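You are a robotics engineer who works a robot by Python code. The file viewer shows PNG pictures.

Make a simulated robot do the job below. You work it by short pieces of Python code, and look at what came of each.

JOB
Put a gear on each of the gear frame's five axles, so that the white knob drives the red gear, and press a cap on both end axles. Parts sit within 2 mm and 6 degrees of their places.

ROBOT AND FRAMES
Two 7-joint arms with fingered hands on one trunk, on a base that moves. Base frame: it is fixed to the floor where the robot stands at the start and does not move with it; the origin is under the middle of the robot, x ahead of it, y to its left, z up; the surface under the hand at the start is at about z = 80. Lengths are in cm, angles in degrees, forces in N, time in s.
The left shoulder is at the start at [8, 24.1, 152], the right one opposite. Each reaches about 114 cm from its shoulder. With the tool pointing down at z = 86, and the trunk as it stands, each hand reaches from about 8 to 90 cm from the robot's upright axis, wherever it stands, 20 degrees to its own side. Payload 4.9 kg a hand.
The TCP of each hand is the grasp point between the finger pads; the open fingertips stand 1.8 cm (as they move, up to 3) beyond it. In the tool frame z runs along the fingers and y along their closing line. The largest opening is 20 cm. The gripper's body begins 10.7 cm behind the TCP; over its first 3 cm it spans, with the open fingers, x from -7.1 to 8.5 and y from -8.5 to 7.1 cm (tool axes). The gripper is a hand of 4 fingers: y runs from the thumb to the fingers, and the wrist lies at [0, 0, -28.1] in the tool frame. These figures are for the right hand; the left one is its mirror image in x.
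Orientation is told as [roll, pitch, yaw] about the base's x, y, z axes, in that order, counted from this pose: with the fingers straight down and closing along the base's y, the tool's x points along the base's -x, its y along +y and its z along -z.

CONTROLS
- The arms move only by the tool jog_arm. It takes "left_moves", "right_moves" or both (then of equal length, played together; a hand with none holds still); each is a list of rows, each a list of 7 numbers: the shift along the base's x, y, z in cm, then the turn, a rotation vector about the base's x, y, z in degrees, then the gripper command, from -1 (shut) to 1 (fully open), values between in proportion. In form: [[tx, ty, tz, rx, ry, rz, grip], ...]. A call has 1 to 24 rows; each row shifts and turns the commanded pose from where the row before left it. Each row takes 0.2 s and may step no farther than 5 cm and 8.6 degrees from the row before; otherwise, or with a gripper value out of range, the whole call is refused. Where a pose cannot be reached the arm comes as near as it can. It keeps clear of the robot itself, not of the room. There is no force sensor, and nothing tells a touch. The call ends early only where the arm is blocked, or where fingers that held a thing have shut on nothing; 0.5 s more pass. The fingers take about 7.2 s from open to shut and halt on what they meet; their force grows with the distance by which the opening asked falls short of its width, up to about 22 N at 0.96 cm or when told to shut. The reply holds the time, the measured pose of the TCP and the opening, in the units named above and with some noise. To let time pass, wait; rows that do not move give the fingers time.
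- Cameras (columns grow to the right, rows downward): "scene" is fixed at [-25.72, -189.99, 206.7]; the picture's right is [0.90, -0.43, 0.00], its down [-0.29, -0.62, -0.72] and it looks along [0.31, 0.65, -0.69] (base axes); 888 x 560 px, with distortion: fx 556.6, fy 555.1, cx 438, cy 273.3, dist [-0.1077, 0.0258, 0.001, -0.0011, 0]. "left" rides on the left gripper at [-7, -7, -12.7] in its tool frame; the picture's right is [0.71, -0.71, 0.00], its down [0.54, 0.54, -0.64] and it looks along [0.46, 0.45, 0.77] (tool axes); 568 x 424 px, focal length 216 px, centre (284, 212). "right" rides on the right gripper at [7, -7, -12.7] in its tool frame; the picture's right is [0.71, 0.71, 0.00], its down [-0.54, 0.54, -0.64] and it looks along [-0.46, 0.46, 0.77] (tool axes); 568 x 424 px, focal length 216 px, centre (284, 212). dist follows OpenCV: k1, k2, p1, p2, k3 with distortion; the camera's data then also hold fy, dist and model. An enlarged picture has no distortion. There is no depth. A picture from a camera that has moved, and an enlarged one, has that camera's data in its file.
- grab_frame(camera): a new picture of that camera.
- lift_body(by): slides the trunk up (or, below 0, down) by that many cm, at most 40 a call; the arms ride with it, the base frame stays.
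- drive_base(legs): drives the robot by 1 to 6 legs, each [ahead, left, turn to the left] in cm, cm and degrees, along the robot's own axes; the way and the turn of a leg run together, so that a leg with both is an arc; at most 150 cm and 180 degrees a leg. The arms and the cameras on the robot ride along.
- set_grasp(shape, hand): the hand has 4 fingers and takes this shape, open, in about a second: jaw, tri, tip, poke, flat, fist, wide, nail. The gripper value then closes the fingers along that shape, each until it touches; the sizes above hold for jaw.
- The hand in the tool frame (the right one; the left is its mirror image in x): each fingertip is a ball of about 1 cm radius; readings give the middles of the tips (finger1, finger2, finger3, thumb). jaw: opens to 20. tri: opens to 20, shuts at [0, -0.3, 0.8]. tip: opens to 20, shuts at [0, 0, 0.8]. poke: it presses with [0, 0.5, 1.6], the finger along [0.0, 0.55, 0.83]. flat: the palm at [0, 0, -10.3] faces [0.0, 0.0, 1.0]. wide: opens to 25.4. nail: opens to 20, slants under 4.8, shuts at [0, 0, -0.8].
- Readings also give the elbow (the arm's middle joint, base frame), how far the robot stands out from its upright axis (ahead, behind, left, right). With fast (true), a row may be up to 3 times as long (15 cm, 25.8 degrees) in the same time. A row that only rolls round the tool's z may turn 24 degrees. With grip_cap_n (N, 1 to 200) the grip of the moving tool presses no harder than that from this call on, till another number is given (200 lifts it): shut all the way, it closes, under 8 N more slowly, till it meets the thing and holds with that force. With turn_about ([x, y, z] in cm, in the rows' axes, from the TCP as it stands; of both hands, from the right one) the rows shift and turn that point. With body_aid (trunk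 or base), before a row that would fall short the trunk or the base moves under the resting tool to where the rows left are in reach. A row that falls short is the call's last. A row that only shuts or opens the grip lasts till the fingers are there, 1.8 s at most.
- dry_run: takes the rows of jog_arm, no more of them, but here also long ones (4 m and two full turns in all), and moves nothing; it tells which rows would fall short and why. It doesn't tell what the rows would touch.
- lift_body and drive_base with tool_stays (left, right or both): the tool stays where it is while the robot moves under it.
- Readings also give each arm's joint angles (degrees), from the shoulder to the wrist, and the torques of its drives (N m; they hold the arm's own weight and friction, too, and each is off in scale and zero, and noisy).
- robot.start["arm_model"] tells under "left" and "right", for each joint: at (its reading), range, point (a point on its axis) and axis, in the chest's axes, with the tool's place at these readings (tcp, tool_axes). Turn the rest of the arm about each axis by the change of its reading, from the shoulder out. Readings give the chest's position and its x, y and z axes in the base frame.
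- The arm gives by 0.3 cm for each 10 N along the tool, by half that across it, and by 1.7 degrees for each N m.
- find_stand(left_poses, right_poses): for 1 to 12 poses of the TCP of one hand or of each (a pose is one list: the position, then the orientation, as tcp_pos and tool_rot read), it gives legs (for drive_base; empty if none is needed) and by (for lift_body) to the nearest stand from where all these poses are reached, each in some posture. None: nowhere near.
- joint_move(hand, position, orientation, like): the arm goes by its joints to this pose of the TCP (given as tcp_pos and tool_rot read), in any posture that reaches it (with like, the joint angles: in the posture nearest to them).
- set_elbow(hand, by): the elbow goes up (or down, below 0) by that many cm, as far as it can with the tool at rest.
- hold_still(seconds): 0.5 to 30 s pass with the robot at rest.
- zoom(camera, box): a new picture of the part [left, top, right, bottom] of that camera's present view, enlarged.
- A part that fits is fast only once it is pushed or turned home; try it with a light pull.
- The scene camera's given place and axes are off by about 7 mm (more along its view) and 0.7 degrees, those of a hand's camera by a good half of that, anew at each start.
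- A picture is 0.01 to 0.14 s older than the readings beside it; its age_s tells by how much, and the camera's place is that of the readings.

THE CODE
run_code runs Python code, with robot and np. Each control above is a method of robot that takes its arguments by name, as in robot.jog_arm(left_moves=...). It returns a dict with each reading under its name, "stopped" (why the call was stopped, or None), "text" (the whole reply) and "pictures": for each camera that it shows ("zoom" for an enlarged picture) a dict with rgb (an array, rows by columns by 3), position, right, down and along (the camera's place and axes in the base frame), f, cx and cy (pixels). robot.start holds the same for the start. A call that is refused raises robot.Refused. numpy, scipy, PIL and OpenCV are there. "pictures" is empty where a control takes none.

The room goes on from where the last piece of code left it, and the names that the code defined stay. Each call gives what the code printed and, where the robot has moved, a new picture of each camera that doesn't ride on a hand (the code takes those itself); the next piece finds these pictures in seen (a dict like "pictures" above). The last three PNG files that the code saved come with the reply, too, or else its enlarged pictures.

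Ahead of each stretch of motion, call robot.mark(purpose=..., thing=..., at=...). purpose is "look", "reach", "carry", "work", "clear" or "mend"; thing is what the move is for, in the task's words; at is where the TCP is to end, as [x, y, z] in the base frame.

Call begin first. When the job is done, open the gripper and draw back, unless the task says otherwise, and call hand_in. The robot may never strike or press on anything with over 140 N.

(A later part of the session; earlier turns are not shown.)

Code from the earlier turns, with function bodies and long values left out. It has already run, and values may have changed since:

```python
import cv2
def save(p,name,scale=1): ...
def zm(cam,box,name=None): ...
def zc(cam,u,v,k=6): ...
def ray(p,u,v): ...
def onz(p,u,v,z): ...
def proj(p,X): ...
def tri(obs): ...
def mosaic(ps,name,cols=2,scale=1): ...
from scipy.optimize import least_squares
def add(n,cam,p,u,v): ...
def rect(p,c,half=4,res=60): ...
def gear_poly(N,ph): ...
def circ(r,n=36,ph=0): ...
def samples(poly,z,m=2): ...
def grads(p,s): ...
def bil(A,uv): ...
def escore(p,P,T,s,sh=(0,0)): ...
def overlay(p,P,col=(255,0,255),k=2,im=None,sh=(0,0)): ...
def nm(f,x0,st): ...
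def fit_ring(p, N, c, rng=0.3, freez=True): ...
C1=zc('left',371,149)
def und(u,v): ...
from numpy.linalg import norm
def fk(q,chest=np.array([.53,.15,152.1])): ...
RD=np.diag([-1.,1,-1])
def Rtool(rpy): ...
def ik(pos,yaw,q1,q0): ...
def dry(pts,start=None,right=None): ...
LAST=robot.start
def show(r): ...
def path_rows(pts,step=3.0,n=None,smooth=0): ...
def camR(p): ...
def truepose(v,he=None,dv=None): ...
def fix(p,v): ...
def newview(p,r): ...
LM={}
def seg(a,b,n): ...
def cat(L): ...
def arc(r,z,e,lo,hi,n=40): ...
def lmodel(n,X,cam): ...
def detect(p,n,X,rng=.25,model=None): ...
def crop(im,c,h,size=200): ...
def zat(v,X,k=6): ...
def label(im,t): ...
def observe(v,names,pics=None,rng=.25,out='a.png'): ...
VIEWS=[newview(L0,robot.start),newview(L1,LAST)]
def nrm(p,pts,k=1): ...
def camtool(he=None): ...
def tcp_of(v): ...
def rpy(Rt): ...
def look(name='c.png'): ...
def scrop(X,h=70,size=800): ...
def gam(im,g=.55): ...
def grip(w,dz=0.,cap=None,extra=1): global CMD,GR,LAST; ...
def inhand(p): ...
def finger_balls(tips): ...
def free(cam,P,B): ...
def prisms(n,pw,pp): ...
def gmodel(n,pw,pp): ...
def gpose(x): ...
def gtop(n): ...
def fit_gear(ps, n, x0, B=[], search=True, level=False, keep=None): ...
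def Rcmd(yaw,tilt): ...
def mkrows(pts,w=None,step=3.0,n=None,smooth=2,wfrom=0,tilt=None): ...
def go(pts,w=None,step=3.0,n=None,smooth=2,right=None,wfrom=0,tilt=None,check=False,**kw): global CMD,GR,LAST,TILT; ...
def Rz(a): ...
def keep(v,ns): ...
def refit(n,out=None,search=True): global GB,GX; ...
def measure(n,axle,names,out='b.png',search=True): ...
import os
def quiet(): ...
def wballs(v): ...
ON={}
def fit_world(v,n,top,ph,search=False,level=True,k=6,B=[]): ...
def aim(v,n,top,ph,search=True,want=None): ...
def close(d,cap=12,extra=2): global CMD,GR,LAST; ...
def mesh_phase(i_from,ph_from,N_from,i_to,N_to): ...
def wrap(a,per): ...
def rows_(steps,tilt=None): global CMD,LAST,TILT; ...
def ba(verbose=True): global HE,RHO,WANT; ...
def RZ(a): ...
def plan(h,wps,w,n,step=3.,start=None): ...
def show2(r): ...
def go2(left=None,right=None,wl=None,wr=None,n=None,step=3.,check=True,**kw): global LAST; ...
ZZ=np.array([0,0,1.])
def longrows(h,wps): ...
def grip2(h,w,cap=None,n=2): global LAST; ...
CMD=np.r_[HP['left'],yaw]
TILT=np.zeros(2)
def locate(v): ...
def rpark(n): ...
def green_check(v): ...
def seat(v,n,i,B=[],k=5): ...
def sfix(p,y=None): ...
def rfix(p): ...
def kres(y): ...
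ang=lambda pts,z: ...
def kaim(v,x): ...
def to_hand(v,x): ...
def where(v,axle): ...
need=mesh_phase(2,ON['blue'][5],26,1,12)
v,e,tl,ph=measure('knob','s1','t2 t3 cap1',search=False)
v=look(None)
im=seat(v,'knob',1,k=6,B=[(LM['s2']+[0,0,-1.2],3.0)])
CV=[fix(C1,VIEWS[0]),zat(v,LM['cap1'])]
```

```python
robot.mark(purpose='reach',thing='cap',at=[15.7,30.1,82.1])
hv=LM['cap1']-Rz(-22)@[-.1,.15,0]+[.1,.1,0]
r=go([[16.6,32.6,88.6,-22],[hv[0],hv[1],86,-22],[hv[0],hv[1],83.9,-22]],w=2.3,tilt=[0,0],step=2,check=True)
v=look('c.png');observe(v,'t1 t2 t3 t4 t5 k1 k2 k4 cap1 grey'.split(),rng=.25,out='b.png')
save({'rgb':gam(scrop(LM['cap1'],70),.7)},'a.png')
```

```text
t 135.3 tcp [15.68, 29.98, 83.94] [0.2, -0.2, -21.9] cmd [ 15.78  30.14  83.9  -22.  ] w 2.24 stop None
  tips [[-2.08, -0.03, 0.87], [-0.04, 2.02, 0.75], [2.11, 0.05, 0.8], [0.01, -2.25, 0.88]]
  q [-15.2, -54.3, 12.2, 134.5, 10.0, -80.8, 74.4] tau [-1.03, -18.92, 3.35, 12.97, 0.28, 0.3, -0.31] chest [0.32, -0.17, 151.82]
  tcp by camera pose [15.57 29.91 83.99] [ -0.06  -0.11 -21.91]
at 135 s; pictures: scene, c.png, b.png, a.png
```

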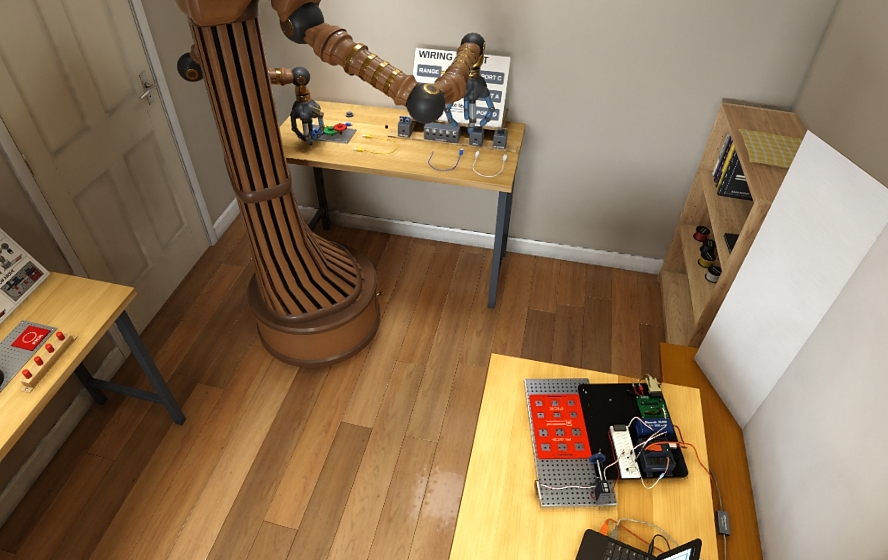

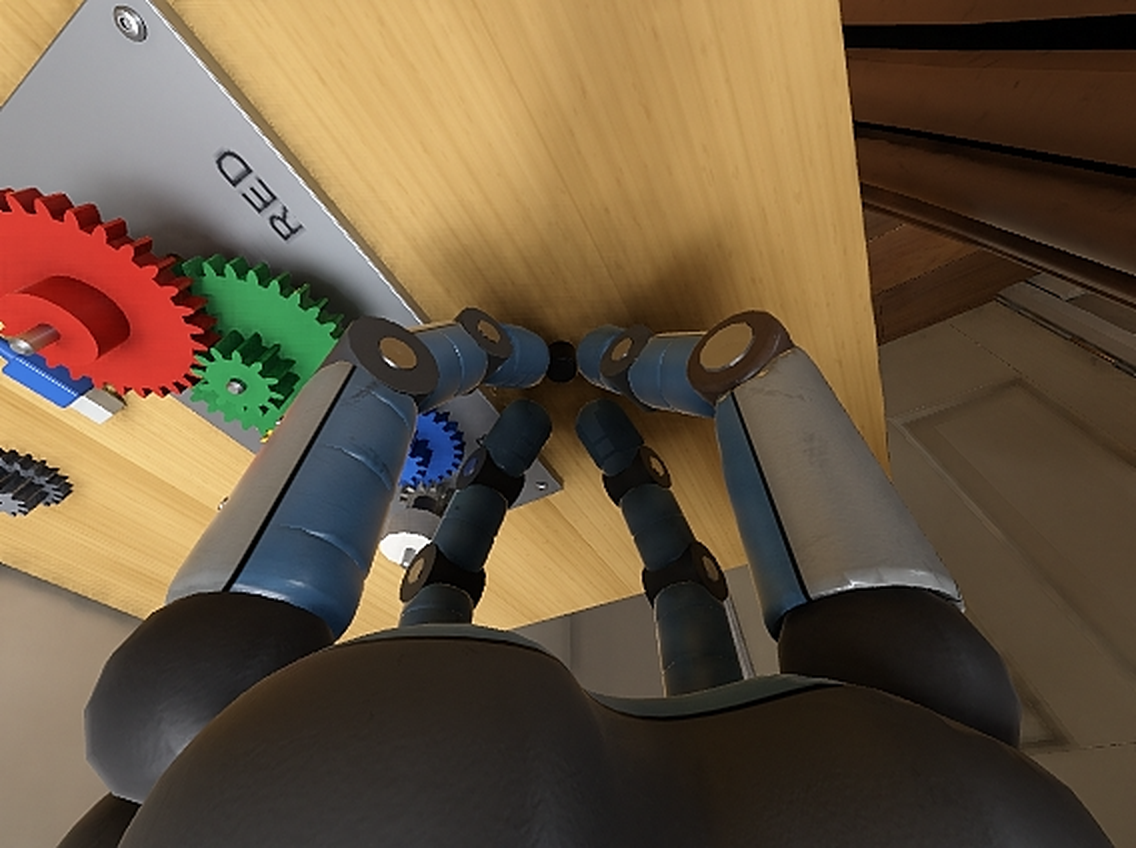

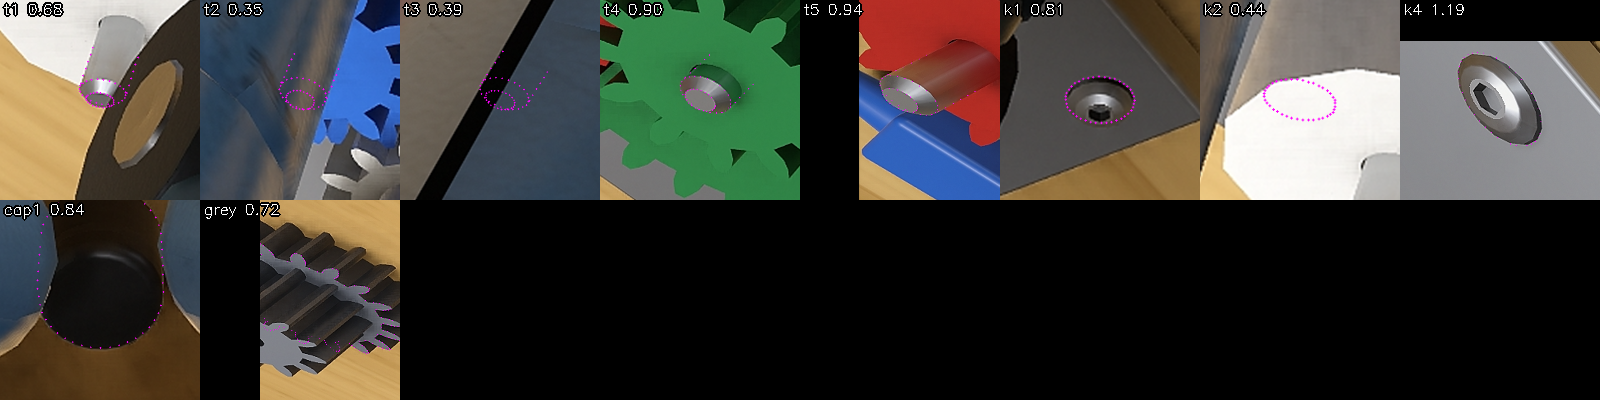

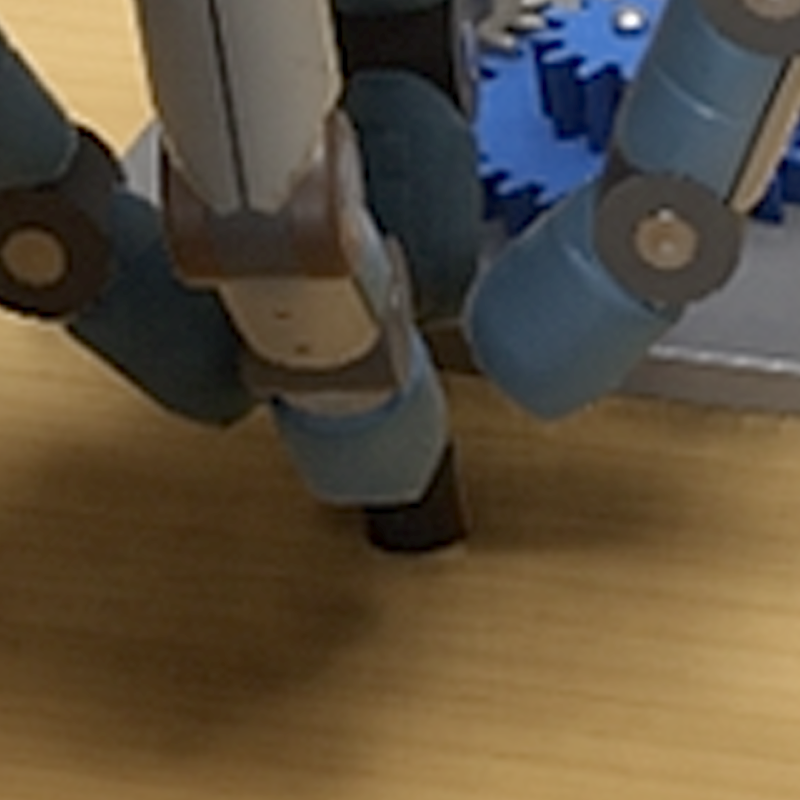

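```python
keep(v,'t1 t4 t5 k1 k4 cap1');locate(v);CV.append(zat(v,LM['cap1']))
CD=dict(r=.7,h=1.25,q=.12)
def capmodel(top,cam,r=None,h=None,q=None):
    r=r or CD['r'];h=h or CD['h'];q=q or CD['q']
    e=cam-top;el=np.arctan2(e[2],norm(e[:2]));e[2]=0;e/=norm(e);s=np.array([-e[1],e[0],0])
    a=np.radians(np.linspace(-88,88,30));rad=-np.outer(np.cos(a),e)+np.outer(np.sin(a),s);b=np.arctan(np.cos(a)/np.tan(el))
    P=rad*(r-q+q*np.cos(b))[:,None]+np.outer(-q+q*np.sin(b),ZZ);T=np.gradient(P,axis=0);T/=norm(T,axis=1)[:,None]
    Pb=-rad*r-h*ZZ;Tb=np.cross(ZZ,rad)
    return cat([(P,T),(Pb,Tb),seg(r*s-.2*ZZ,r*s-(h-.1)*ZZ,8),seg(-r*s-.2*ZZ,-r*s-(h-.1)*ZZ,8)])
def capscore(y):
    tot=0
    for i,p in enumerate(CV):
        P,T=capmodel(y[:3],p['position'],*y[3:]);P=P+y[:3];m=free(p['position'],P,wballs(v)) if i==2 else np.ones(len(P),bool)
        tot+=escore(p,P[m],T[m],1.0)
    return -tot
s=nm(capscore,[*LM['cap1'],.7,1.25,.12],[.02,.02,.03,.02,.03,.03]);print(s.x,s.fun)
CD=dict(r=s.x[3],h=s.x[4],q=s.x[5]);CAP1=s.x[:3]
ims=[]
for p in CV:
    P,T=capmodel(CAP1,p['position']);k=p['f']/((CAP1-p['position'])@p['along']);ims.append(crop(overlay(dict(p,rgb=gam(p['rgb'])),P+CAP1),2*proj(p,CAP1-.6*ZZ),2.8*k,450))
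WC=np.array([-.1,.15,-.87])
t,Rt=tcp_of(v);d=np.r_[CAP1[:2],79.97+1.2]-(t+Rt@RD@WC);print(d)
r=go([CMD+[d[0]*.7,d[1]*.7,-.5,0],CMD+[d[0]*.7,d[1]*.7,d[2],0]],step=.7,smooth=0)
v=look(None);observe(v,'t4 k1 cap1'.split(),rng=.25,out='b.png');locate(v)
t,Rt=tcp_of(v);d=np.r_[CAP1[:2],79.97+1.2]-(t+Rt@RD@WC);print(d)
p=zat(v,CAP1);ims.append(gam(p['rgb'])[:,60:510]);mosaic(ims,'a.png',4)
```

```text
d [ 0.06  0.03 -0.04  0.04  0.05 -0.02] {'t1': 0.009, 't4': 0.004, 't5': 0.002, 'k1': 0.013, 'k4': 0.005, 'cap1': 0.004}
[15.66 30.21 81.17  0.7   1.28  0.13] -4.501840454915977
[ 0.07  0.1  -1.91]
t 136.3 tcp [15.72, 29.99, 81.89] [0.1, -0.1, -22.0] cmd [ 15.83  30.21  81.99 -22.  ] w 2.25 stop None
  tips [[-2.08, -0.03, 0.87], [-0.04, 2.02, 0.75], [2.11, 0.05, 0.8], [0.02, -2.15, 0.77]]
  q [-15.0, -53.3, 11.8, 131.6, 9.6, -78.9, 74.1] tau [-0.74, -18.46, 3.38, 12.94, 0.29, 0.35, -0.27] chest [0.31, -0.18, 151.83]
  tcp by camera pose [15.73 29.91 82.09] [ -0.02   0.02 -21.91]
  d [-0.05 -0.04 -0.08 -0.01 -0.   -0.01] {'t4': 0.001, 'k1': 0.008, 'cap1': 0.017}
[0.02 0.16 0.02]
at 136 s; pictures: scene, b.png, a.png
```

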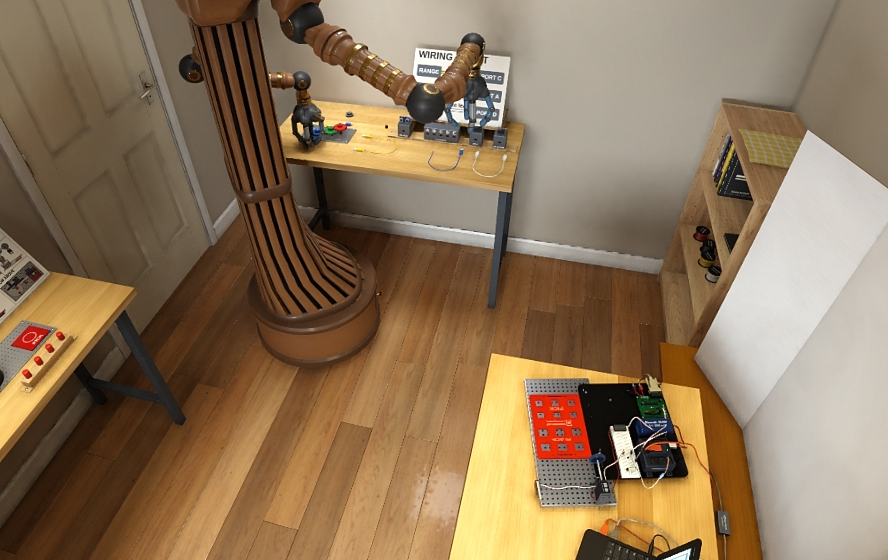

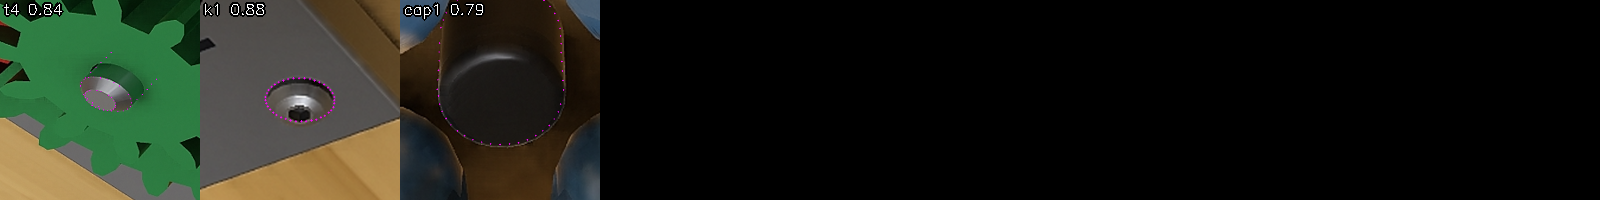

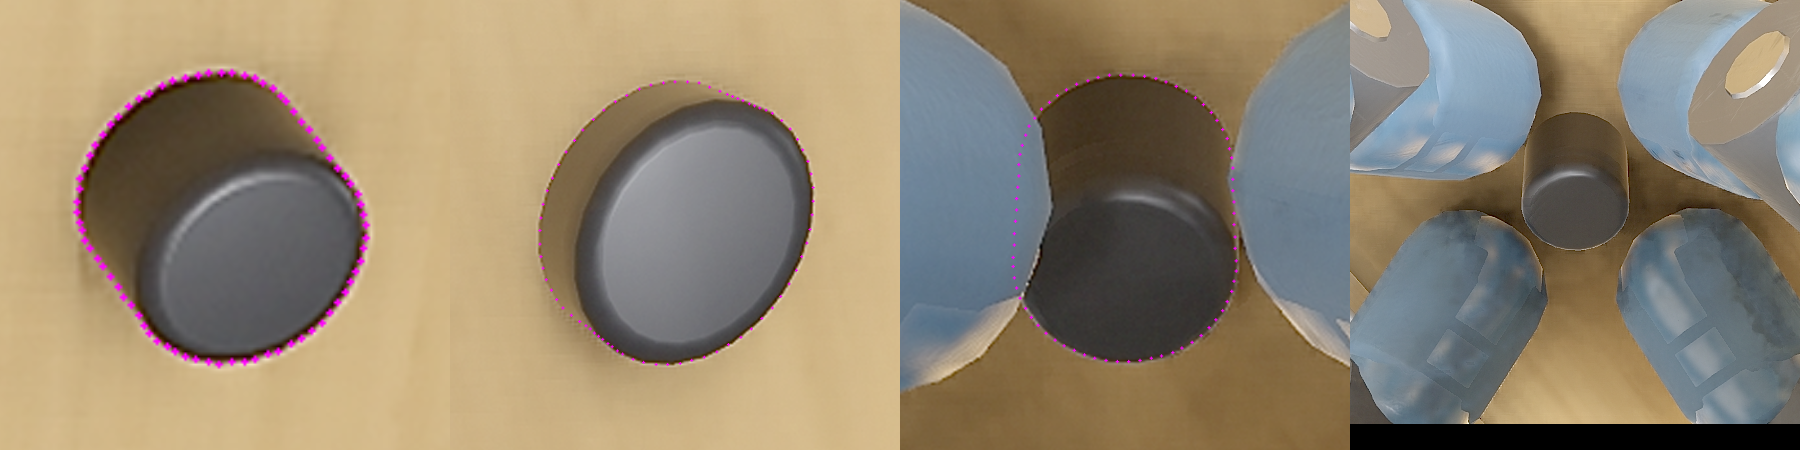

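```python
close(np.array([.01,.12,-.05]),cap=8,extra=2)
ZC1=inhand(zc('left',283,190));save({'rgb':gam(ZC1['rgb'])},'a.png',2)
save({'rgb':gam(scrop(LM['cap1'],60,600),.7)},'b.png')
```

```text
t 137.7 tcp [15.74, 30.01, 81.89] [0.0, -0.1, -21.9] cmd [ 15.84  30.33  81.94 -22.  ] w 0.8 stop None
  tips [[-1.38, 0.03, 0.83], [-0.04, 1.49, 0.75], [1.46, 0.05, 0.77], [0.01, -1.28, 0.74]]
  q [-15.0, -53.2, 11.9, 131.6, 9.8, -78.9, 74.0] tau [-1.17, -18.25, 3.7, 11.57, -0.05, 0.47, -0.31] chest [0.3, -0.2, 151.82]
at 138 s; pictures: scene, a.png, b.png
```

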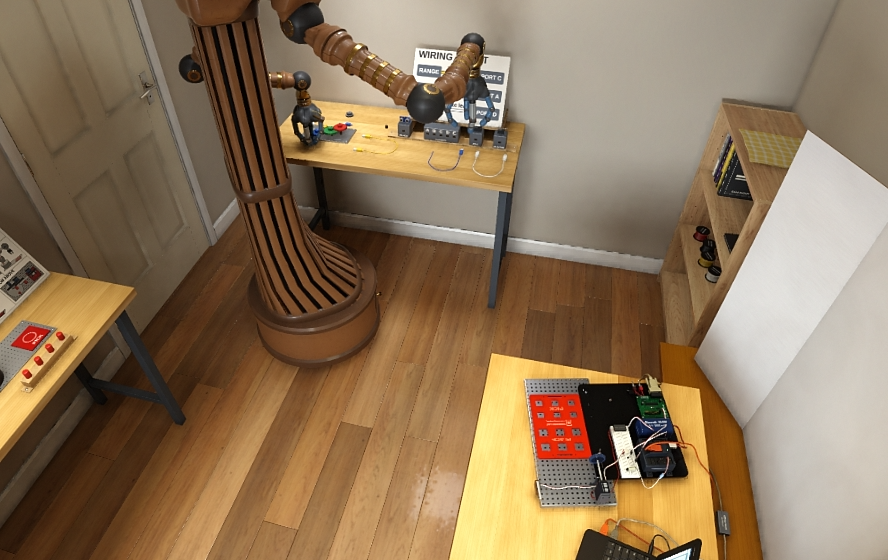

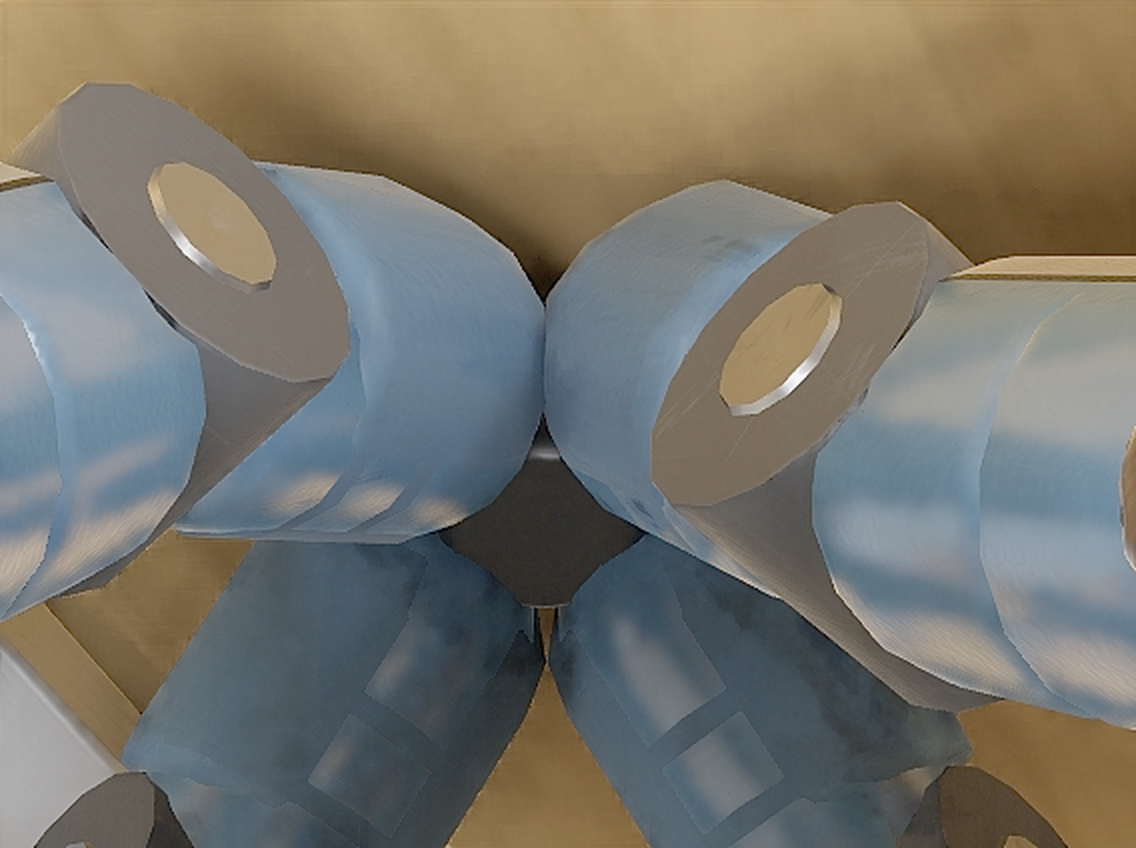

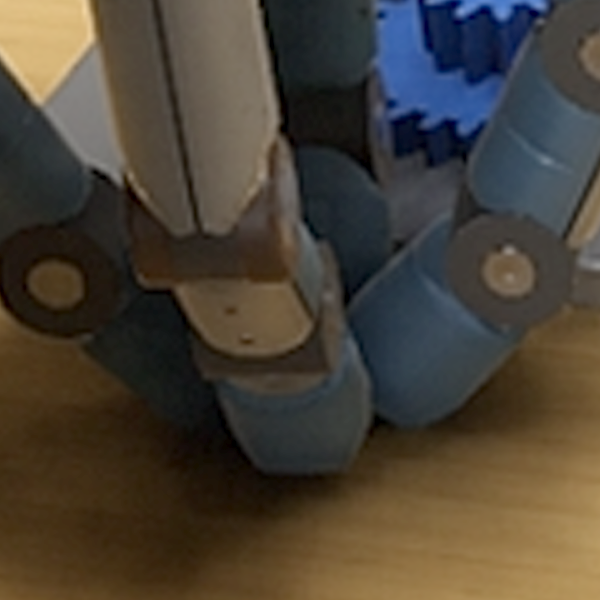

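```python
v=look(None);observe(v,'t4 k1'.split(),rng=.25,out=None);locate(v);t,Rt=tcp_of(v);print(t)
CZ=81.17-t[2]
def cap_in_hand(p,far,mid,z):
    def f(y):
        top=np.r_[y,z];P,T=capmodel(top,p['position']);uv=proj(p,P[:30]+top)*2
        return [uv[:,1].max()-far,proj(p,top)[0]*2-mid]
    return np.r_[least_squares(f,[0,0]).x,z]
CH=cap_in_hand(ZC1,606,544,CZ);print('cap top in hand',CH,'world',t+Rt@RD@CH)
def capview(p,top=None):
    im=cv2.resize(gam(p['rgb'],.45),None,fx=4,fy=4,interpolation=cv2.INTER_CUBIC)
    if top is not None:
        P,T=capmodel(top,p['position']);overlay(p,P+top,k=4,im=im)
    return im[450:1350,800:1400]
robot.mark(purpose='carry',thing='cap',at=[19.3,40.1,87.6])
r=go([CMD+[0,.1,2,0]],step=.6)
ZC2=inhand(zc('left',283,190))
mosaic([capview(ZC1,CH),capview(ZC2,CH),gam(scrop(LM['cap1']+ZZ,50,600),.6)],'a.png',3)
```

```text
tcp by camera pose [15.76 29.92 82.09] [ -0.09  -0.04 -21.9 ]
  d [-0.05 -0.03 -0.08 -0.01 -0.01  0.01] {'t4': 0.001, 'k1': 0.003}
[15.71 29.89 82.01]
cap top in hand [-0.11  0.21 -0.84] world [15.69 30.13 81.17]
t 139.2 tcp [15.64, 30.38, 83.85] [0.1, -0.1, -21.9] cmd [ 15.84  30.43  83.94 -22.  ] w 0.8 stop None
  tips [[-1.38, 0.03, 0.83], [-0.04, 1.49, 0.75], [1.46, 0.05, 0.77], [0.01, -1.28, 0.74]]
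  q [-15.3, -54.2, 12.6, 134.2, 10.3, -80.6, 74.3] tau [-0.96, -18.96, 3.33, 13.24, 0.32, 0.19, -0.32] chest [0.32, -0.15, 151.84]
at 139 s; pictures: scene, a.png
```

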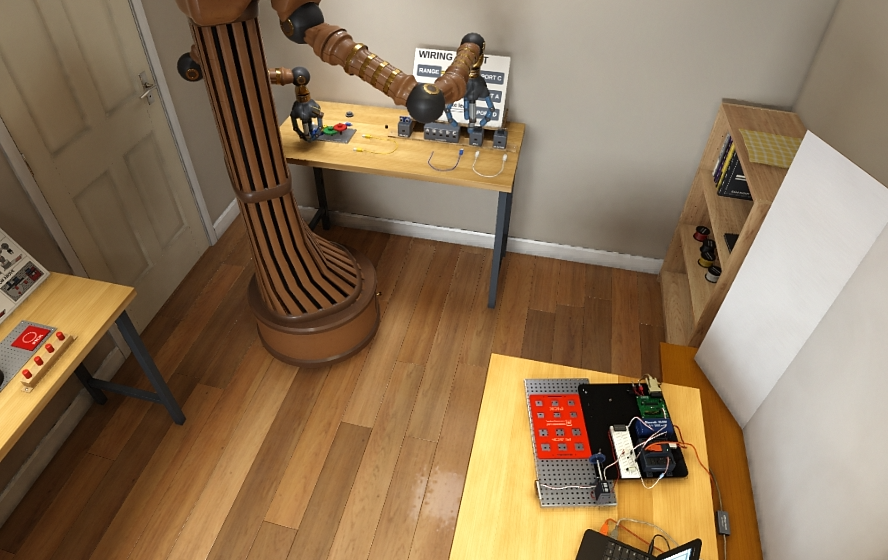

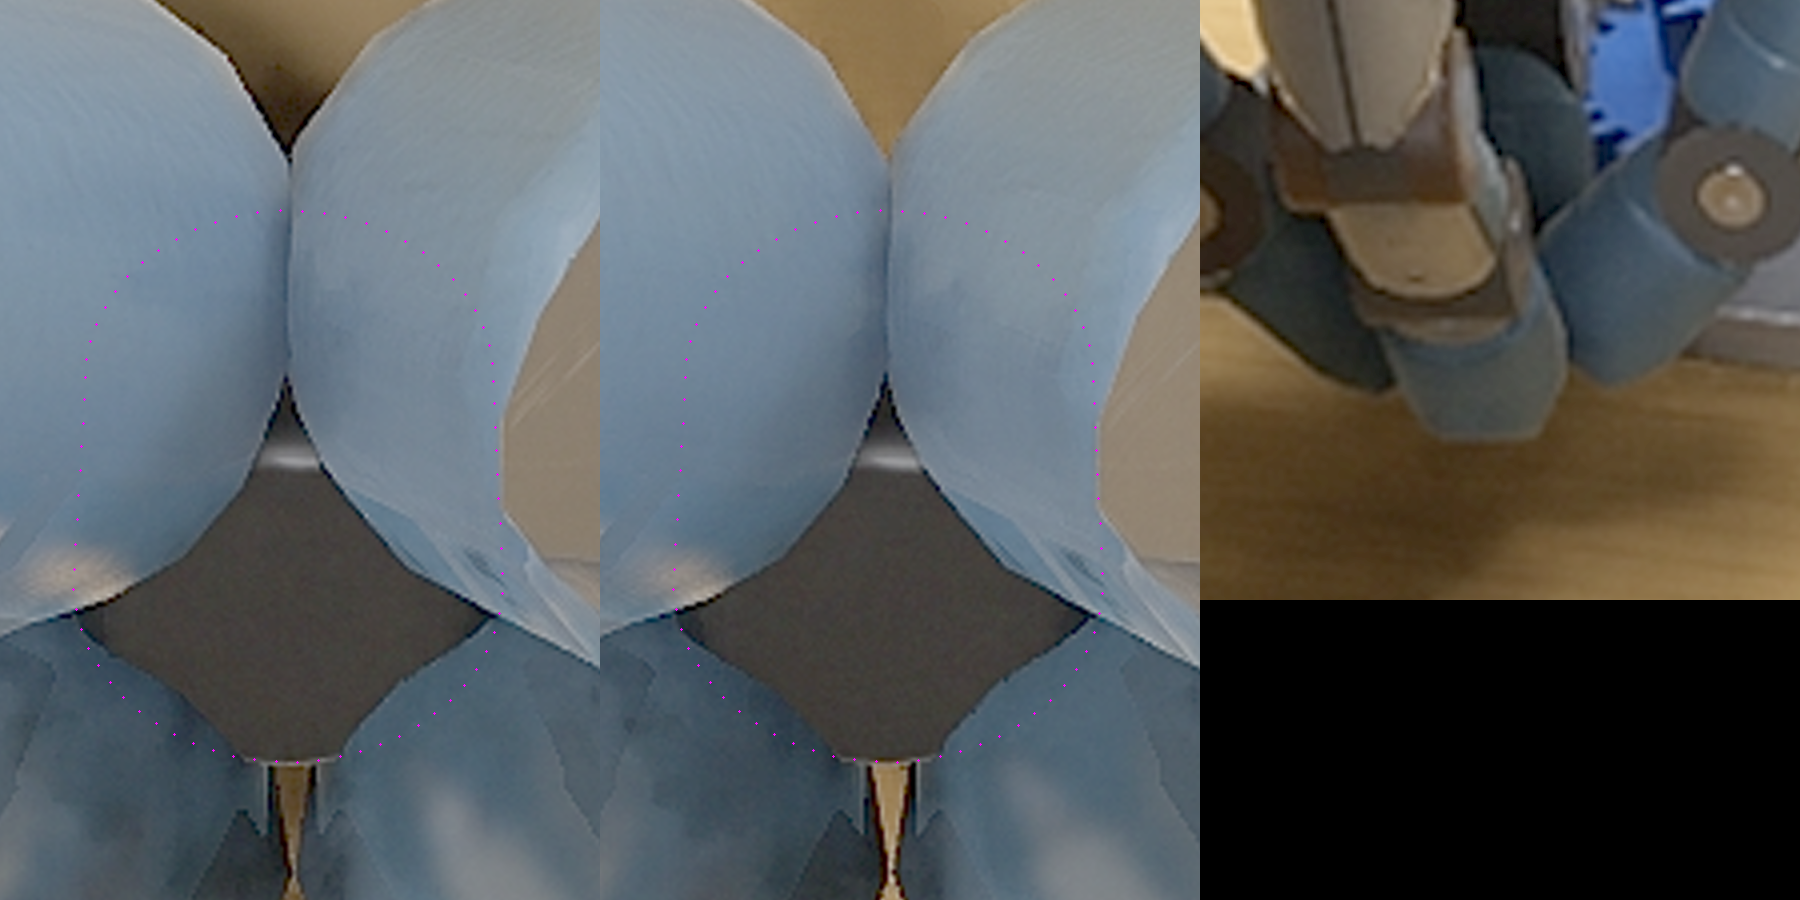

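```python
GX=np.r_[CH,0,0,0,0];GB=CH-[0,0,CD['h']]
tg=LM['t1']-Rz(-22)@GB+[.15,.22,.75]
r=go([[16.2,32,87.2,-22],[tg[0]-.5,tg[1]-1.5,88.9,-22],[*tg,-22]],step=1.5,check=True)
NS='t2 t3 t4 grey'
def cmeasure(axle,names):
    v=look(None);observe(v,names.split(),rng=.25,out='b.png');locate(v);p=inhand(zc('left',283,190))
    mosaic([capview(p,CH),cv2.resize(gam(zc('left',283,175,4.5)['rgb'],.7),None,fx=1.4,fy=1.4),gam(scrop(LM[axle],55,600),.7)],'a.png',3,.75)
    return (v,*where(v,axle))
v,e,tl,ph=cmeasure('t1',NS)
assert norm(e[:2])<.4
rows_([[e[0]*.7,e[1]*.7,-.2,0],[0,0,e[2]+.2+.2,0]])
v,e,tl,ph=cmeasure('t1',NS)
```

```text
t 141.8 tcp [19.19, 40.12, 88.42] [-0.1, -0.1, -21.9] cmd [ 19.4  40.2  88.5 -22. ] w 0.79 stop None
  tips [[-1.38, 0.03, 0.83], [-0.04, 1.49, 0.75], [1.46, 0.05, 0.77], [0.01, -1.28, 0.74]]
  q [-19.3, -51.2, 31.3, 135.4, 24.0, -88.6, 66.0] tau [-0.76, -18.28, 5.38, 12.96, 0.13, 0.29, -0.25] chest [0.24, -0.07, 152.05]
  tcp by camera pose [19.07 39.83 88.45] [ -0.17  -0.05 -21.94]
  d [ 0.11  0.17 -0.04  0.02 -0.02  0.01] {'t2': 0.005, 't3': 0.003, 't4': 0.002, 'grey': 0.015}
  tcp [19.18 40.   88.41] yaw -21.92 | part bottom [19.16 40.23 86.29] tilt [-0.16 -0.  ] phases [-21.92 -21.92] | axle - bottom [ 0.06 -0.01 -0.66]
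t 142.5 tcp [19.38, 39.96, 87.79] [0.0, -0.1, -21.9] cmd [ 19.44  40.2   88.05 -22.  ] w 0.79 stop None
  tips [[-1.38, 0.03, 0.83], [-0.04, 1.49, 0.75], [1.46, 0.05, 0.77], [0.01, -1.28, 0.74]]
  q [-19.3, -51.0, 31.1, 134.7, 23.7, -88.1, 65.8] tau [-0.84, -18.12, 5.35, 12.69, 0.13, 0.26, -0.29] chest [0.24, -0.09, 152.05]
  tcp by camera pose [19.42 40.14 87.89] [  0.01  -0.06 -21.97]
  d [-0.13 -0.08  0.02  0.01 -0.    0.03] {'t2': 0.002, 't3': 0.003, 't4': 0.002, 'grey': 0.013}
  tcp [19.3  40.06 87.91] yaw -21.93 | part bottom [19.27 40.3  85.79] tilt [-0.01 -0.06] phases [-21.93 -21.93] | axle - bottom [-0.05 -0.08 -0.16]
at 143 s; pictures: scene, b.png, a.png
```

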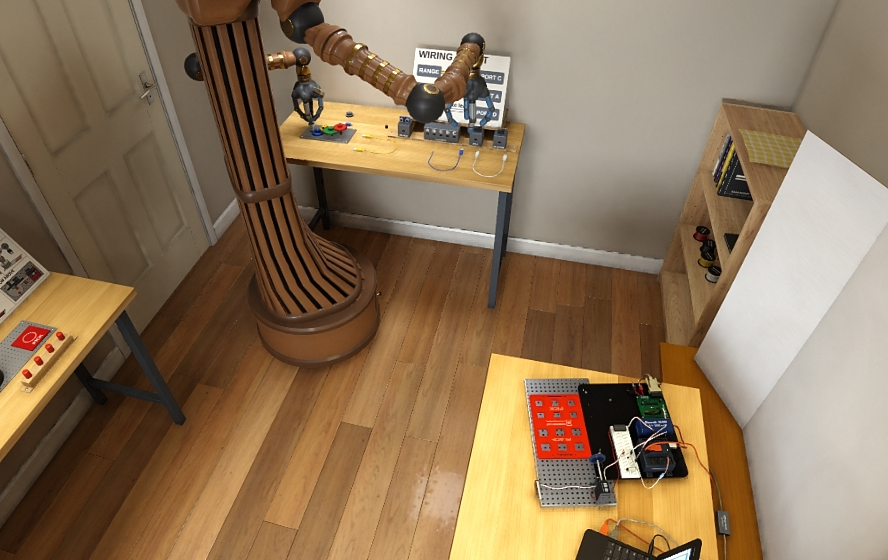

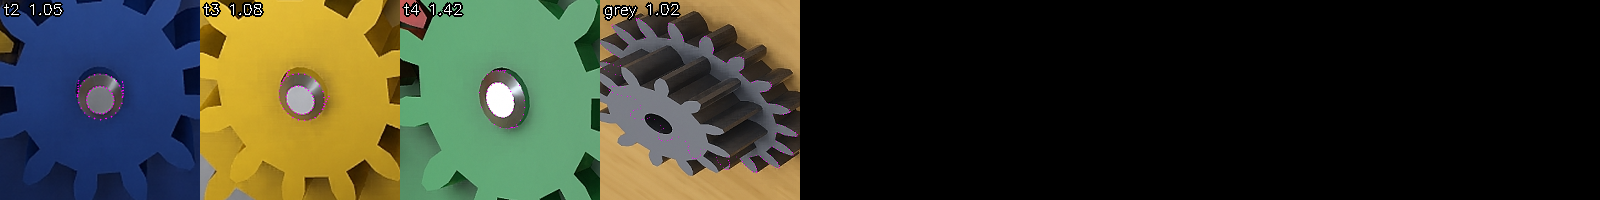

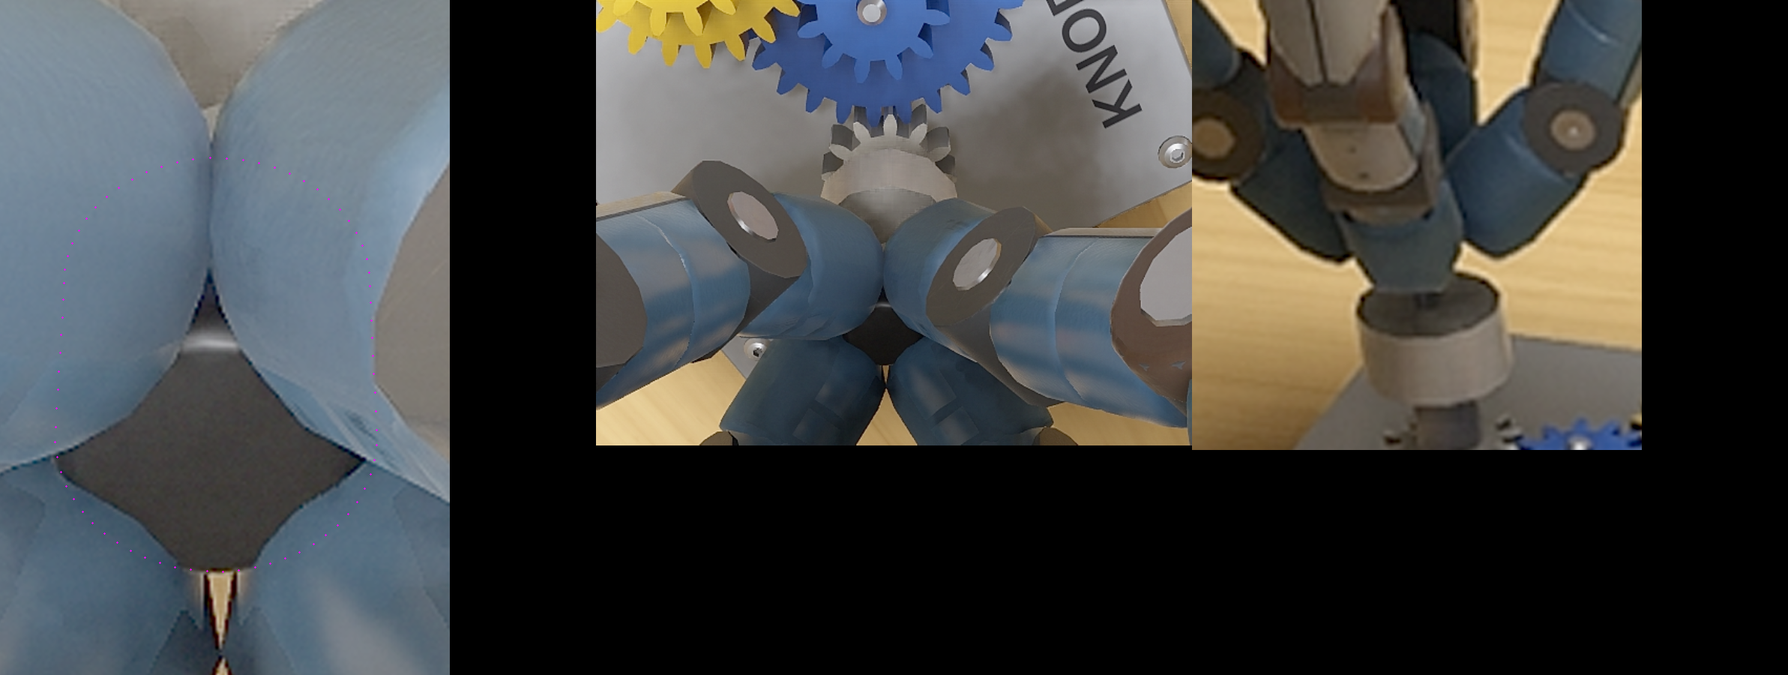

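```python
def force(r,r0):
    # force on the tool from the change of joint torques
    q=np.array(r['left_joint angles']);t0=fk(q)[0];J=np.array([(fk(q+np.eye(7)[i]*.5)[0]-t0)/np.radians(.5)/100 for i in range(7)])
    w=1/np.array([.3,.6,.25,.4,.12,.12,.05]);dt=np.array(r['left_joint torques'])-r0['left_joint torques']
    F=-np.linalg.lstsq(J*w[:,None],dt*w,rcond=None)[0];print('  force on tool',F);return F
rows_([[-.02,-.04,-.05,0]]);REF=LAST
v,e,tl,ph=cmeasure('t1',NS)
if norm(e[:2])<.07:
    rows_([[e[0]*.5,e[1]*.5,-.1,0],[0,0,-.15,0],[0,0,-.15,0]]);force(LAST,REF)
    v,e,tl,ph=cmeasure('t1',NS)
os.remove('b.png')
```

```text
t 143.0 tcp [19.32, 40.03, 87.89] [0.1, -0.1, -21.9] cmd [ 19.42  40.16  88.   -22.  ] w 0.79 stop None
  tips [[-1.38, 0.03, 0.83], [-0.04, 1.49, 0.75], [1.46, 0.05, 0.77], [0.01, -1.28, 0.74]]
  q [-19.3, -50.9, 30.9, 134.7, 23.5, -88.1, 65.9] tau [-1.52, -17.27, 5.4, 12.66, 0.13, 0.05, -0.23] chest [0.23, -0.1, 152.05]
  tcp by camera pose [19.52 39.95 87.99] [  0.11  -0.13 -21.95]
  d [-0.19 -0.02 -0.09 -0.01  0.03  0.02] {'t2': 0.001, 't3': 0.0, 't4': 0.002, 'grey': 0.016}
  tcp [19.33 39.93 87.9 ] yaw -21.93 | part bottom [19.31 40.16 85.78] tilt [ 0.04 -0.13] phases [-21.93 -21.93] | axle - bottom [-0.09  0.06 -0.15]
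at 143 s; pictures: scene, a.png
```

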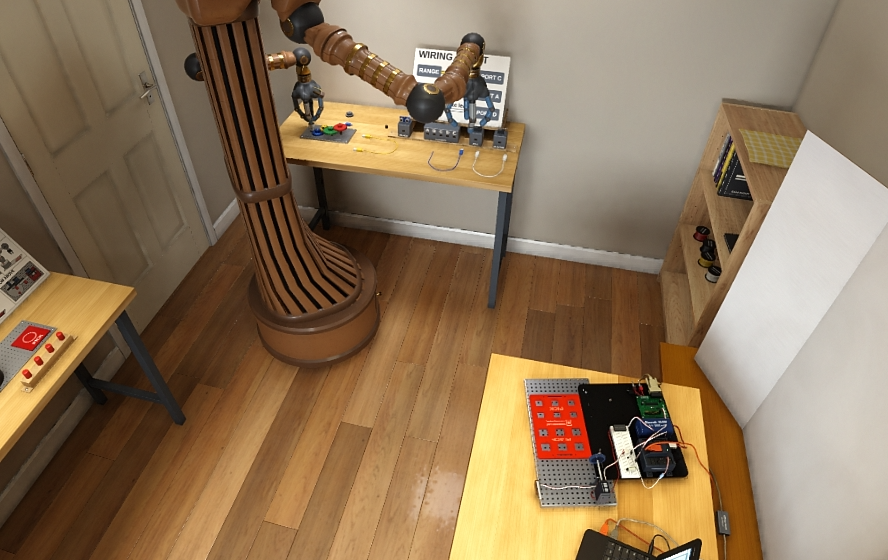

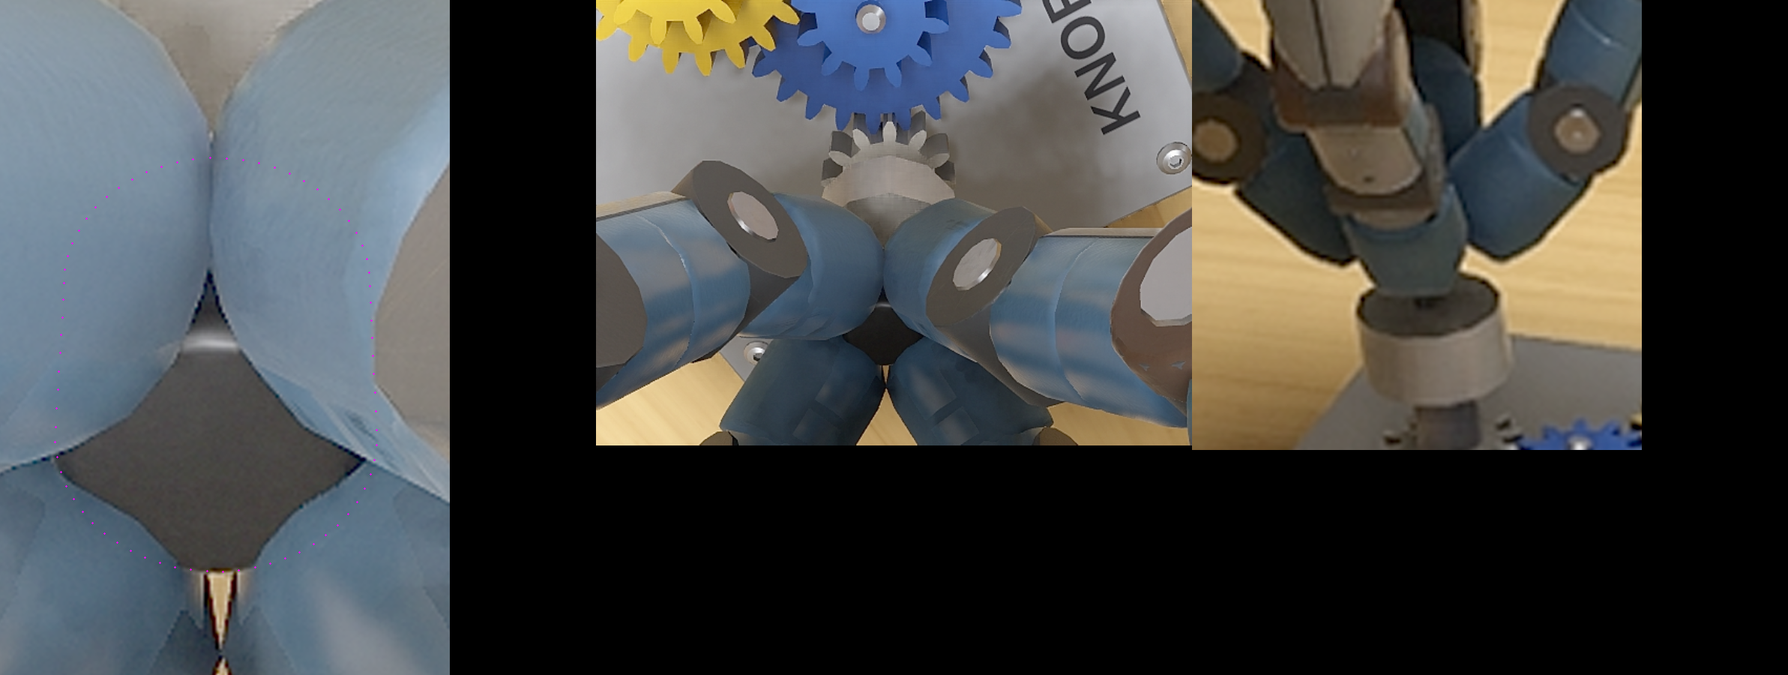

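```python
rows_([[-.045,.02,-.08,0],[0,0,-.12,0],[0,0,-.15,0]]);force(LAST,REF)
v,e,tl,ph=cmeasure('t1',NS)
os.remove('b.png')
```

```text
t 143.9 tcp [19.28, 39.96, 87.54] [0.1, -0.1, -21.9] cmd [ 19.38  40.18  87.65 -22.  ] w 0.79 stop None
  tips [[-1.38, 0.03, 0.83], [-0.04, 1.49, 0.75], [1.46, 0.05, 0.77], [0.01, -1.28, 0.74]]
  q [-19.1, -51.0, 30.7, 134.4, 23.4, -87.6, 65.8] tau [-0.61, -18.52, 5.4, 12.16, 0.1, 0.23, -0.3] chest [0.23, -0.1, 152.05]
  force on tool [-0.05 -0.4   1.38]
  tcp by camera pose [19.25 39.98 87.49] [  0.01  -0.1  -21.9 ]
  d [-0.06 -0.04  0.1   0.01 -0.   -0.  ] {'t2': 0.003, 't3': 0.001, 't4': 0.003, 'grey': 0.008}
  tcp [19.19 39.94 87.59] yaw -21.90 | part bottom [19.17 40.18 85.47] tilt [-0.02 -0.11] phases [-21.9 -21.9] | axle - bottom [0.05 0.04 0.16]
at 144 s; pictures: scene, a.png
```

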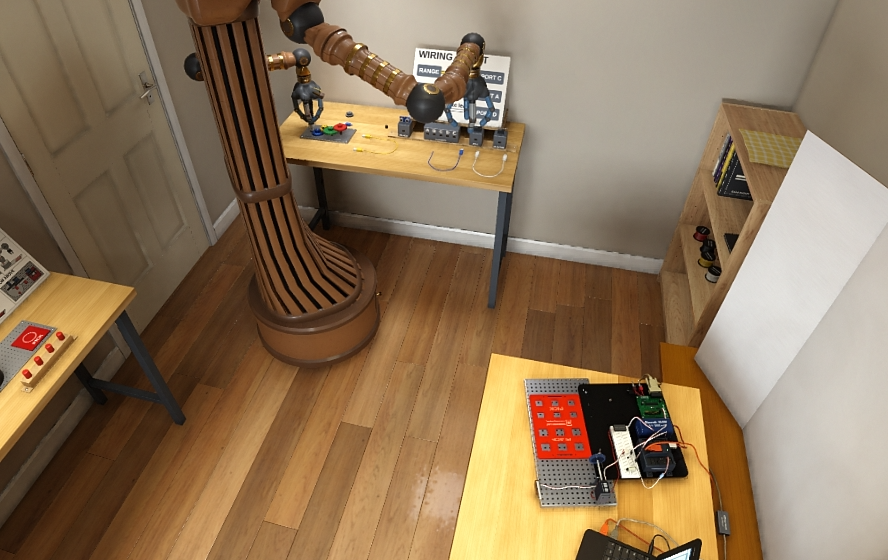

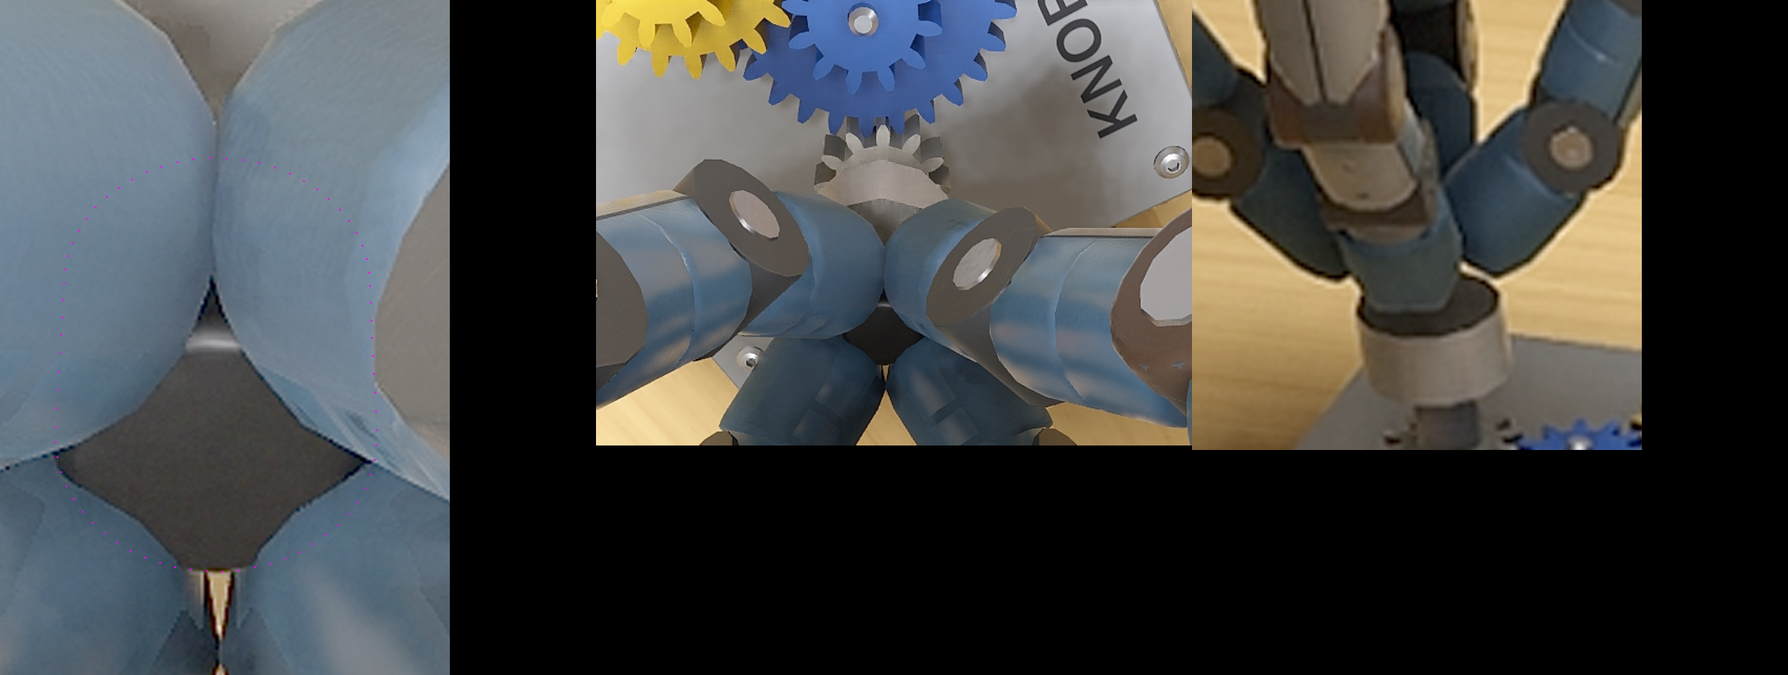

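```python
robot.mark(purpose='work',thing='cap',at=[19.2,40.0,86.9])
rows_([[.015,.015,-.2,0],[0,0,-.15,0],[0,0,-.15,0]]);force(LAST,REF)
v,e,tl,ph=cmeasure('t1',NS)
os.remove('b.png')
```

```text
t 144.7 tcp [19.41, 40.1, 87.03] [0.1, 0.0, -21.9] cmd [ 19.39  40.19  87.15 -22.  ] w 0.79 stop None
  tips [[-1.38, 0.03, 0.83], [-0.04, 1.49, 0.75], [1.46, 0.05, 0.77], [0.01, -1.28, 0.74]]
  q [-19.2, -50.7, 30.5, 133.7, 23.1, -87.3, 65.8] tau [-1.46, -15.54, 4.65, 13.13, 0.59, 0.9, -0.3] chest [0.22, -0.07, 152.05]
  force on tool [-2.84  1.3   1.63]
  tcp by camera pose [19.33 39.98 87.11] [ -0.02   0.06 -21.92]
  d [-0.05 -0.02  0.01  0.01 -0.02  0.03] {'t2': 0.003, 't3': 0.003, 't4': 0.001, 'grey': 0.015}
  tcp [19.28 39.97 87.12] yaw -21.90 | part bottom [19.25 40.2  84.99] tilt [0.01 0.04] phases [-21.9 -21.9] | axle - bottom [-0.03  0.02  0.64]
at 145 s; pictures: scene, a.png
```

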